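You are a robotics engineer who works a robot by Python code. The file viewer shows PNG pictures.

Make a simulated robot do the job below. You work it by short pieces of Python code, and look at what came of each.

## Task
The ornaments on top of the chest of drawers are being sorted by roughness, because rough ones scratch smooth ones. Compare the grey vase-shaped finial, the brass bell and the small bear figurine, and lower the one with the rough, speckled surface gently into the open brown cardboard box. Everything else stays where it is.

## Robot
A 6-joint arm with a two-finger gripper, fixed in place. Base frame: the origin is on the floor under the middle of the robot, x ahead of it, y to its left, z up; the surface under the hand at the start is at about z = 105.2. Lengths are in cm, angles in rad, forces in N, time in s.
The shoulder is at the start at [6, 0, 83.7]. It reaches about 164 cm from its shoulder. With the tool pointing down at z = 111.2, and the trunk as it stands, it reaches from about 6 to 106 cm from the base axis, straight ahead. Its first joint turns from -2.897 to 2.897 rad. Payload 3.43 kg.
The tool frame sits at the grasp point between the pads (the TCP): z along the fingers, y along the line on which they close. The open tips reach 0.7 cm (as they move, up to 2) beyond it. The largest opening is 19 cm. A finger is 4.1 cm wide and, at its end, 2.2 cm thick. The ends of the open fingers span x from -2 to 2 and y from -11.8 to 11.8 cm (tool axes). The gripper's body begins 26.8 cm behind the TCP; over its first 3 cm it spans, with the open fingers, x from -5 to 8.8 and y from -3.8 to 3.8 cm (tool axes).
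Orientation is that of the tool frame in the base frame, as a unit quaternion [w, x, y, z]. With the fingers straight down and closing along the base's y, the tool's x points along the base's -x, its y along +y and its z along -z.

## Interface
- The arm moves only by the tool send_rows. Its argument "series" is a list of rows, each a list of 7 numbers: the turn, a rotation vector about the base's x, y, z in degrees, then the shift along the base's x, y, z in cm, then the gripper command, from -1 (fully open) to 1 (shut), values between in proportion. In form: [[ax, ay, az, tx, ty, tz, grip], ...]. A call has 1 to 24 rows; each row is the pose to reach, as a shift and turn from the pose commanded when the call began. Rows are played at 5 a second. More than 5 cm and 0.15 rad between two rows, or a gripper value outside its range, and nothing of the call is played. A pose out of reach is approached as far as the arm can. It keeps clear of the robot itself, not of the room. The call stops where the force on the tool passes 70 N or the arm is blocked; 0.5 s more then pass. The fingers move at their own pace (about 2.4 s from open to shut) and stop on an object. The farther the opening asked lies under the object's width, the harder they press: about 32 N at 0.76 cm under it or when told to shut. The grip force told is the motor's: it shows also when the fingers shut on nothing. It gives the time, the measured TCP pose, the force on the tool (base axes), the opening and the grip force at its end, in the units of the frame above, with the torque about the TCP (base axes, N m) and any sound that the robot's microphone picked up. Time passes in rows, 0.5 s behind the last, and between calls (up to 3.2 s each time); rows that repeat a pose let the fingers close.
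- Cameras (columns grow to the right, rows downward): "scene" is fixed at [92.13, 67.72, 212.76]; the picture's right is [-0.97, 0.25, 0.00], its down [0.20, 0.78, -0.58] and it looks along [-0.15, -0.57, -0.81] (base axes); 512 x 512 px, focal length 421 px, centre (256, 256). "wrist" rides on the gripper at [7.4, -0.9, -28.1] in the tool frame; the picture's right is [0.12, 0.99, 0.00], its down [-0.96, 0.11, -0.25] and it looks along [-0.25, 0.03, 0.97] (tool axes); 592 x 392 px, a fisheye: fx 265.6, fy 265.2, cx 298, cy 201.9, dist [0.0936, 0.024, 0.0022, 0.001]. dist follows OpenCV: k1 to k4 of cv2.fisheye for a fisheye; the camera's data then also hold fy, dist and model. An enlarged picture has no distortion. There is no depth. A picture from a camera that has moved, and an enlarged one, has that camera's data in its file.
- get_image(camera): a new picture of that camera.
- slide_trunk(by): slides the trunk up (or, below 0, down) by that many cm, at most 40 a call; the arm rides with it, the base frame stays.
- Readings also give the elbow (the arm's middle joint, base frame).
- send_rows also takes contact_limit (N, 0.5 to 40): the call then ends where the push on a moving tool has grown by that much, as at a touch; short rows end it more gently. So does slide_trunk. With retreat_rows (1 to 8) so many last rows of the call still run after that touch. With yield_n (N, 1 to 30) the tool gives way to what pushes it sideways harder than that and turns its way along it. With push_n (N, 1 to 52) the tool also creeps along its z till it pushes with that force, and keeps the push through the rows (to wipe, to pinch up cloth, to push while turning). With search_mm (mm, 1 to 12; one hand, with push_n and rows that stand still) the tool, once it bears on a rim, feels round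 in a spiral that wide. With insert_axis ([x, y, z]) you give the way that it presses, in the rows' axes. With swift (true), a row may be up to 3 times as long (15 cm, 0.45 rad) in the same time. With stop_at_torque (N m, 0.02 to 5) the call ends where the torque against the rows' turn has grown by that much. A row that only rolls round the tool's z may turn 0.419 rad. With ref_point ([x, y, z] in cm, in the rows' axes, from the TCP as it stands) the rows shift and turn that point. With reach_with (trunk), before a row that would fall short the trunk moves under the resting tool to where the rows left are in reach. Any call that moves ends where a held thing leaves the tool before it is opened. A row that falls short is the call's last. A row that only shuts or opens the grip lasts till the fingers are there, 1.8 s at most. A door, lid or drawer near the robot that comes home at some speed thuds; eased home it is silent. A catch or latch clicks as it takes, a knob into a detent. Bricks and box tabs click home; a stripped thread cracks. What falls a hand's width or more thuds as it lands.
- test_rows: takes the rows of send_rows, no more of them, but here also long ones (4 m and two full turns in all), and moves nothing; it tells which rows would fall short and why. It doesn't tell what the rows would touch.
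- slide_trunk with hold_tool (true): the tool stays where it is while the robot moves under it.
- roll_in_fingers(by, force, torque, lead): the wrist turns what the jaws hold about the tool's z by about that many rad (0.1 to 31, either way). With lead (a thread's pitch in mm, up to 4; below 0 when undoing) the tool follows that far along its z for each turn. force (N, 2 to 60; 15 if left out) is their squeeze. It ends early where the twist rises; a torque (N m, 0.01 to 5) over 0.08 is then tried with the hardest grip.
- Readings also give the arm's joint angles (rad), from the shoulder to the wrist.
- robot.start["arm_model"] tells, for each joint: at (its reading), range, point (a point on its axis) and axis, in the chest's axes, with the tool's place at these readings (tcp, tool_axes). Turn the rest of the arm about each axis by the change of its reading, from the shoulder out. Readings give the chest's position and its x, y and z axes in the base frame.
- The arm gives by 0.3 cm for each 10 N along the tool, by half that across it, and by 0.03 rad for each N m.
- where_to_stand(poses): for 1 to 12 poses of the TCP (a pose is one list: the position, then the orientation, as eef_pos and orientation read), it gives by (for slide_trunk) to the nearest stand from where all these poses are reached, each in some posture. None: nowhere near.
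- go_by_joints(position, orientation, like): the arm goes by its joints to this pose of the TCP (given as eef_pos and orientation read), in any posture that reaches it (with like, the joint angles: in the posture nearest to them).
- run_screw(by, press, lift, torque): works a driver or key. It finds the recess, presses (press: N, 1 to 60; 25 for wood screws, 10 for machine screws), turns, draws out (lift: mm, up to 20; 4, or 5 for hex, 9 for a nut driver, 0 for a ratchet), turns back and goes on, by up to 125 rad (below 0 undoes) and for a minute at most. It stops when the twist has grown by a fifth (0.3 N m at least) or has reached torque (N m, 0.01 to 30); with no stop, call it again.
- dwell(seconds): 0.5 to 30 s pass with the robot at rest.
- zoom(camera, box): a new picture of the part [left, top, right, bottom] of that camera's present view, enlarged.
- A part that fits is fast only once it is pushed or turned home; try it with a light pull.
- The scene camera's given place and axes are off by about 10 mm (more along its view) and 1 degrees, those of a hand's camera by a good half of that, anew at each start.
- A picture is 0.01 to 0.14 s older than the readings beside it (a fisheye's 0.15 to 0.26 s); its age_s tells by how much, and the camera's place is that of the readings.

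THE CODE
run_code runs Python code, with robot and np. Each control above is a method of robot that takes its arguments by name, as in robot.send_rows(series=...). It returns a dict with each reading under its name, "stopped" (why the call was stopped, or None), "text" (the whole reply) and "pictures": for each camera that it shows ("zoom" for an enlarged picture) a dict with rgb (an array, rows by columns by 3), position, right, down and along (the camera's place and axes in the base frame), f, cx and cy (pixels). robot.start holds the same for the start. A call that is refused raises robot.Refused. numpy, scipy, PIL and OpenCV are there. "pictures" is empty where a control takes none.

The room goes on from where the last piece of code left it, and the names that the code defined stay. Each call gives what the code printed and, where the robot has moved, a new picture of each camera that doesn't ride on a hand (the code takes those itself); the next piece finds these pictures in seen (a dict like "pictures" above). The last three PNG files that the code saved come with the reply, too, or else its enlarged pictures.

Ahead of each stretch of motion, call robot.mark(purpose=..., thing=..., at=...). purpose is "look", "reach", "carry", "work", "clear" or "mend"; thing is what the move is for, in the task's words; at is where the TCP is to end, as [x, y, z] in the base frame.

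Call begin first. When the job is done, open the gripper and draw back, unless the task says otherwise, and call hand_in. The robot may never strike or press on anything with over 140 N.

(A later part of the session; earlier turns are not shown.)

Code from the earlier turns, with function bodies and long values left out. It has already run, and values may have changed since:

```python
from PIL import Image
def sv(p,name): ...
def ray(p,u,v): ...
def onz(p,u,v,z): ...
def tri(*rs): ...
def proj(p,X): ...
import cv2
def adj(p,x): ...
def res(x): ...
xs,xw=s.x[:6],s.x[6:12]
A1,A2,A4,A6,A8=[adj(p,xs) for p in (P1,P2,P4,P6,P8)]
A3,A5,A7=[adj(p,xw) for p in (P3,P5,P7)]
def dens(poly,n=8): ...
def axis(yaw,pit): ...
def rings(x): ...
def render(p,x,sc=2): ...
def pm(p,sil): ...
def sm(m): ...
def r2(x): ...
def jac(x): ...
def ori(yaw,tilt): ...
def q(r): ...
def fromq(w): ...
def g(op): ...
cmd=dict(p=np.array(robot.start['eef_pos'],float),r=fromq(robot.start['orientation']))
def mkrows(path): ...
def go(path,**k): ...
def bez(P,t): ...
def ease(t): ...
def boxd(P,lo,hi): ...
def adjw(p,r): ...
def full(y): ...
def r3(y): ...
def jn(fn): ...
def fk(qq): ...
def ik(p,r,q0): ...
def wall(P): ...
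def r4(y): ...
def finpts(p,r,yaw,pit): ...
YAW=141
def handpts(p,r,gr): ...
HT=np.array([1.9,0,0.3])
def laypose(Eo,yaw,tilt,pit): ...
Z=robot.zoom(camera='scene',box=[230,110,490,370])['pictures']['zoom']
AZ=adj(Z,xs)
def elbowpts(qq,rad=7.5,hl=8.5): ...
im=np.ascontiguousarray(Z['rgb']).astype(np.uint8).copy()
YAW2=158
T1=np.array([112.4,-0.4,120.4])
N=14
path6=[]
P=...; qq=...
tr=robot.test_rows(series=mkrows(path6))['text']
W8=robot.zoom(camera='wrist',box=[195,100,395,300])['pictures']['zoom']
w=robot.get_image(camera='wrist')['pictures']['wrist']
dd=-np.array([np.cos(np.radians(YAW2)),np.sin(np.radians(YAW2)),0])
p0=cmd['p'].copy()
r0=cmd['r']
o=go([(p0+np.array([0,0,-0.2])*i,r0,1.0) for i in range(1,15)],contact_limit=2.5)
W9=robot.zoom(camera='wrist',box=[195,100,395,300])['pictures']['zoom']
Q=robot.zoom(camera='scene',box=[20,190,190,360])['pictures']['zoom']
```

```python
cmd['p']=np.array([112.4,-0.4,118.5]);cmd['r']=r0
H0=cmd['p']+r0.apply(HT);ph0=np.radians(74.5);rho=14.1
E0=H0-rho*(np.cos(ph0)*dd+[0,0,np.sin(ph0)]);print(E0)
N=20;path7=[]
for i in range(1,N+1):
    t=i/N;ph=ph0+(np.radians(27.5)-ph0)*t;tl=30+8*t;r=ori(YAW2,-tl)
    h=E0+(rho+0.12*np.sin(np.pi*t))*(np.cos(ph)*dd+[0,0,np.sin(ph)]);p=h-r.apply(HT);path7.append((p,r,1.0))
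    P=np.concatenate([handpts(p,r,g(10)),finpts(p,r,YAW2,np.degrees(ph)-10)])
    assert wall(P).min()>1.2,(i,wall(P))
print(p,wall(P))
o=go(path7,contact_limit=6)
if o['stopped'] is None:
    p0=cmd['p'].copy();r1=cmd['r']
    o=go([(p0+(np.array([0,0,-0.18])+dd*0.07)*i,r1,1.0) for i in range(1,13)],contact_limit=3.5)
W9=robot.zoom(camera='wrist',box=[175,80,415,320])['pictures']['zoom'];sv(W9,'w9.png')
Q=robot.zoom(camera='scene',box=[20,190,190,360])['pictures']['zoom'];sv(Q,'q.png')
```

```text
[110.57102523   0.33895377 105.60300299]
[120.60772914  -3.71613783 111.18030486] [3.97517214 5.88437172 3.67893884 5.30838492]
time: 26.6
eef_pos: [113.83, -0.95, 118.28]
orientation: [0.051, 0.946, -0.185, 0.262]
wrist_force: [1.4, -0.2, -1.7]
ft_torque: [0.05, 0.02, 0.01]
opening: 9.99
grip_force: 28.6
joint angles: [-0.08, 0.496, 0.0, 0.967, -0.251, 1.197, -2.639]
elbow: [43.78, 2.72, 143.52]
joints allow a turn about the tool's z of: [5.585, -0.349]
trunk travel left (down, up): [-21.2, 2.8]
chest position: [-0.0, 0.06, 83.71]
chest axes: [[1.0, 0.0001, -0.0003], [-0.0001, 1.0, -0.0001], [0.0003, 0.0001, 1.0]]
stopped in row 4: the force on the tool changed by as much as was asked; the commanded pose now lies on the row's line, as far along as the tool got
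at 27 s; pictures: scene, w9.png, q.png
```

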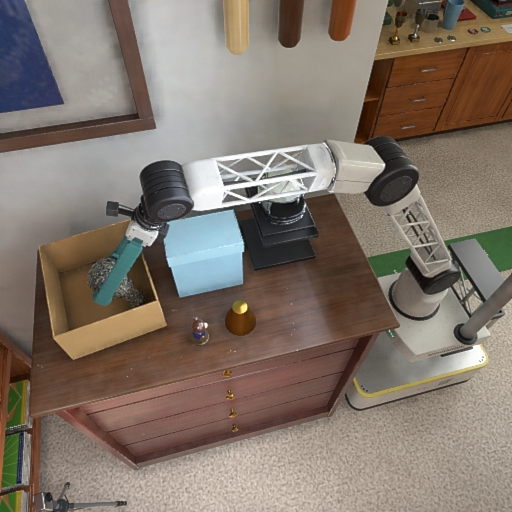

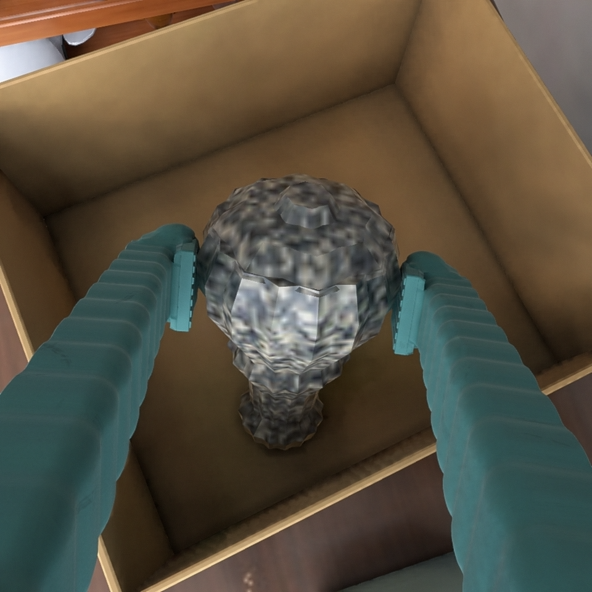

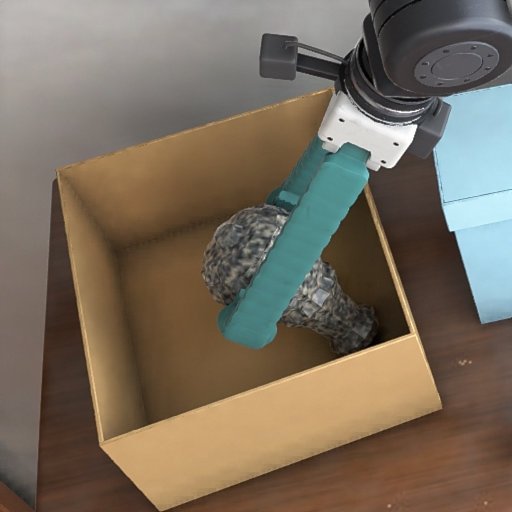

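```python
cmd['p']=np.array(o['eef_pos'])+[-0.05,0,-0.12];cmd['r']=ori(YAW2,-31.05)
H1=cmd['p']+cmd['r'].apply(HT);v_=H1-E0;ph1=np.arctan2(v_[2],v_@dd);rho1=np.hypot(v_[2],v_@dd);print(np.degrees(ph1),rho1)
E1=H1-rho1*(np.cos(ph1)*dd+[0,0,np.sin(ph1)])
N=18;path8=[]
for i in range(1,N+1):
    t=i/N;ph=ph1+(np.radians(27)-ph1)*t;r=ori(YAW2,-(31.05+7*t))
    h=E1+(rho1+0.35*min(1,t*2.5))*(np.cos(ph)*dd+[0,0,np.sin(ph)]);p=h-r.apply(HT);path8.append((p,r,1.0))
    P=np.concatenate([handpts(p,r,g(10)),finpts(p,r,YAW2,np.degrees(ph)-10)])
    assert wall(P).min()>1.2,(i,wall(P))
print(p,wall(P))
o=go(path8,contact_limit=12)
if o['stopped'] is None:
    p0=cmd['p'].copy();r1=cmd['r']
    o=go([(p0+(np.array([0,0,-0.18])+dd*0.07)*i,r1,1.0) for i in range(1,13)],contact_limit=4)
W9=robot.zoom(camera='wrist',box=[175,80,415,320])['pictures']['zoom'];sv(W9,'w9.png')
Q=robot.zoom(camera='scene',box=[20,190,190,360])['pictures']['zoom'];sv(Q,'q.png')
```

```text
68.4643851341676 14.276632804582867
[121.09841176  -3.90683028 111.30853435] [4.40806321 5.62391137 3.22260454 5.56574409]
time: 31.3
eef_pos: [121.21, -3.86, 111.26]
orientation: [0.061, 0.928, -0.18, 0.32]
wrist_force: [-0.4, -0.5, -3.6]
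ft_torque: [0.04, 0.09, 0.03]
opening: 9.96
grip_force: 28.9
joint angles: [-0.061, 0.536, 0.0, 1.091, -0.335, 0.929, -2.574]
elbow: [46.13, 2.56, 142.1]
joints allow a turn about the tool's z of: [5.585, -0.349]
trunk travel left (down, up): [-21.2, 2.8]
chest position: [-0.0, 0.06, 83.72]
chest axes: [[1.0, -0.0001, -0.0002], [0.0001, 1.0, 0.0], [0.0002, 0.0, 1.0]]
time: 33.2
eef_pos: [121.46, -4.04, 110.43]
orientation: [0.061, 0.928, -0.181, 0.32]
wrist_force: [-1.1, 0.5, -1.9]
ft_torque: [0.01, 0.15, -0.07]
opening: 9.96
grip_force: 28.0
joint angles: [-0.059, 0.539, 0.0, 1.1, -0.339, 0.916, -2.569]
elbow: [46.54, 2.51, 141.86]
joints allow a turn about the tool's z of: [5.585, -0.349]
trunk travel left (down, up): [-21.2, 2.8]
chest position: [-0.01, 0.06, 83.71]
chest axes: [[1.0, 0.0, -0.0002], [0.0, 1.0, -0.0001], [0.0002, 0.0001, 1.0]]
stopped in row 7: the force on the tool changed by as much as was asked; the commanded pose now lies on the row's line, as far along as the tool got
at 33 s; pictures: scene, w9.png, q.png
```

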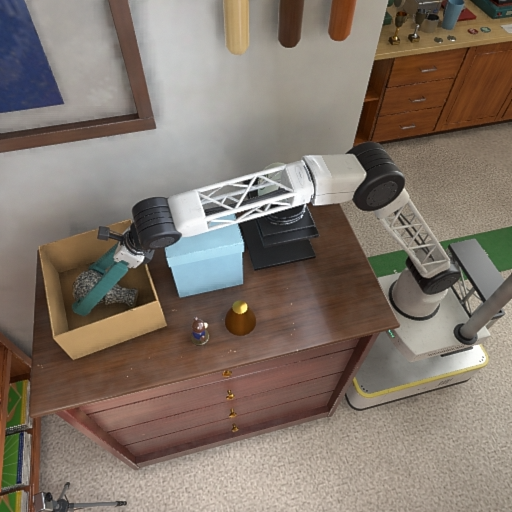

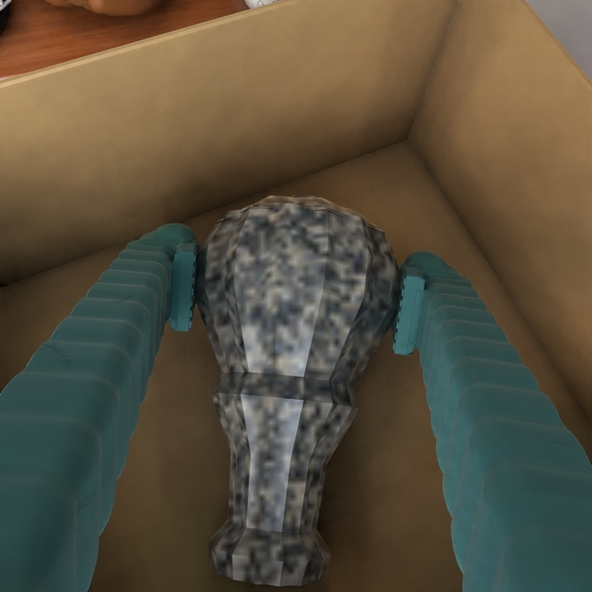

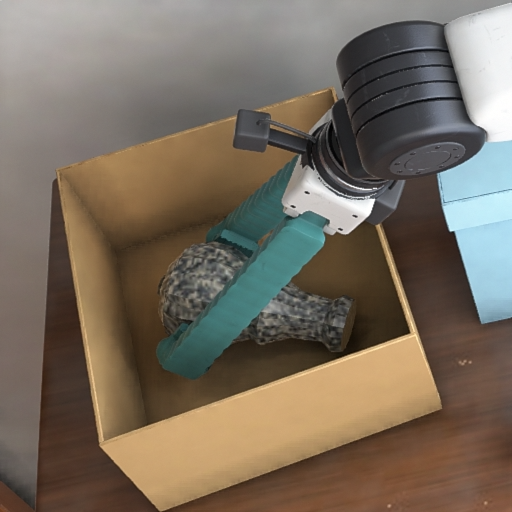

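```python
p0=cmd['p'].copy();r1=cmd['r'];END=np.array([109.5,0.8,133.0])
path9=[(p0,r1,g(a)) for a in(9.6,10.3,11,11.8,12.6,13)]
N=15
for i in range(1,N+1):
    t=ease(i/N);p=bez([p0,p0+[-3,1.2,11],END],t);r=ori(YAW2,-(38+2*t));op=13+6*float(np.clip((p[2]-123)/9,0,1))
    path9.append((p,r,g(op)))
print([round(float(wall(handpts(*a)).min()),1) for a in path9])
assert min(wall(handpts(*a)).min() for a in path9)>1.0
tr=robot.test_rows(series=mkrows(path9))['text'];assert 'every row is in reach' in tr,tr
robot.mark(purpose='clear',thing='grey vase-shaped finial',at=[float(v) for v in END])
o=go(path9)
w=robot.get_image(camera='wrist')['pictures']['wrist'];sv(w,'wf.png')
Q=robot.zoom(camera='scene',box=[20,190,190,360])['pictures']['zoom'];sv(Q,'q.png')
Q6=robot.zoom(camera='scene',box=[150,150,350,350])['pictures']['zoom'];sv(Q6,'q6.png')
```

```text
[3.0, 2.8, 2.6, 2.4, 2.2, 2.1, 2.2, 2.4, 2.8, 3.3, 3.9, 4.8, 5.5, 99.0, 99.0, 99.0, 99.0, 99.0, 99.0, 99.0, 99.0]
time: 38.5
eef_pos: [109.38, 0.77, 133.14]
orientation: [0.065, 0.923, -0.178, 0.335]
wrist_force: [0.0, -1.0, 0.7]
ft_torque: [-0.02, -0.02, 0.03]
opening: 18.88
grip_force: 0.0
joint angles: [-0.134, 0.384, 0.0, 0.937, -0.344, 1.211, -2.606]
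elbow: [36.64, 4.06, 147.71]
joints allow a turn about the tool's z of: [5.585, -0.349]
trunk travel left (down, up): [-21.2, 2.8]
chest position: [-0.02, 0.06, 83.72]
chest axes: [[1.0, 0.0, 0.0], [0.0, 1.0, -0.0001], [0.0, 0.0001, 1.0]]
at 38 s; pictures: scene, wf.png, q.png, q6.png
```

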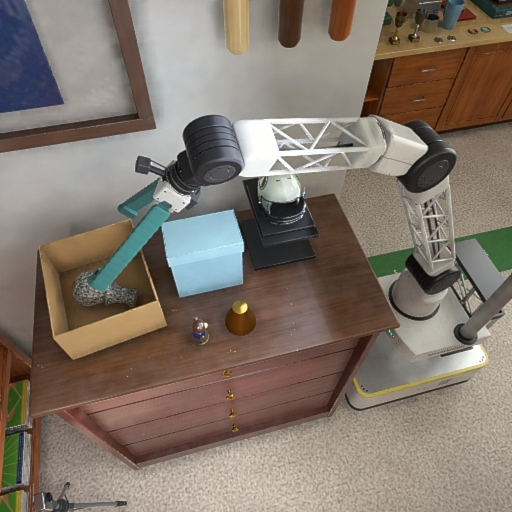

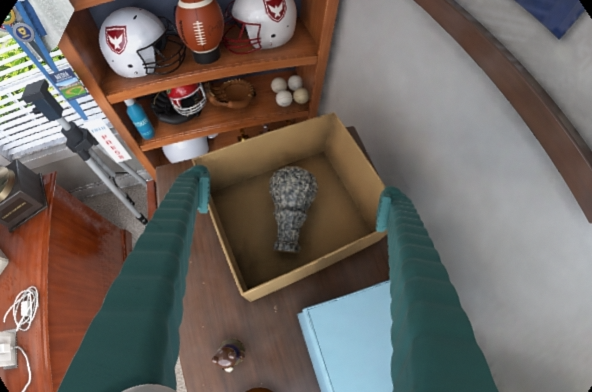

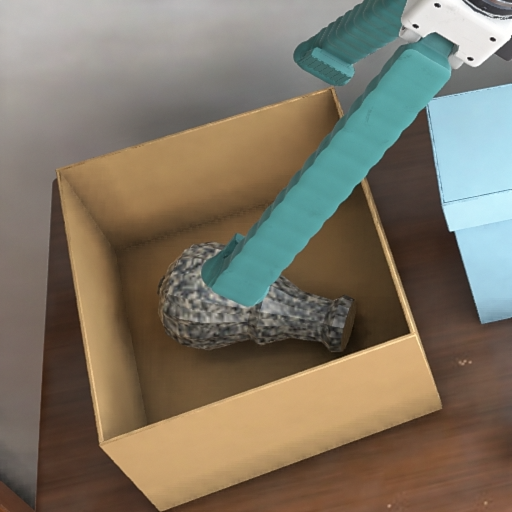

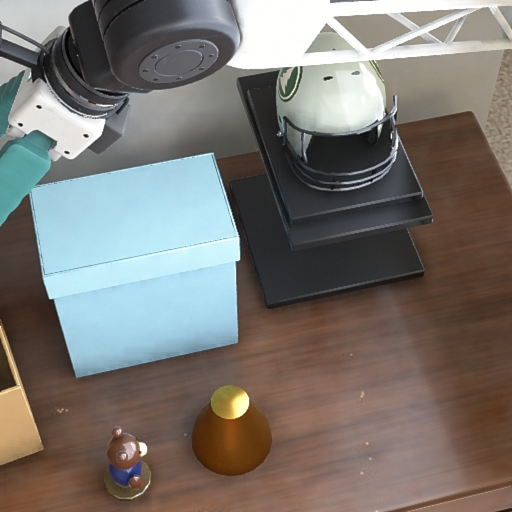

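Request:
hand_in()

```text
Handed in.
```

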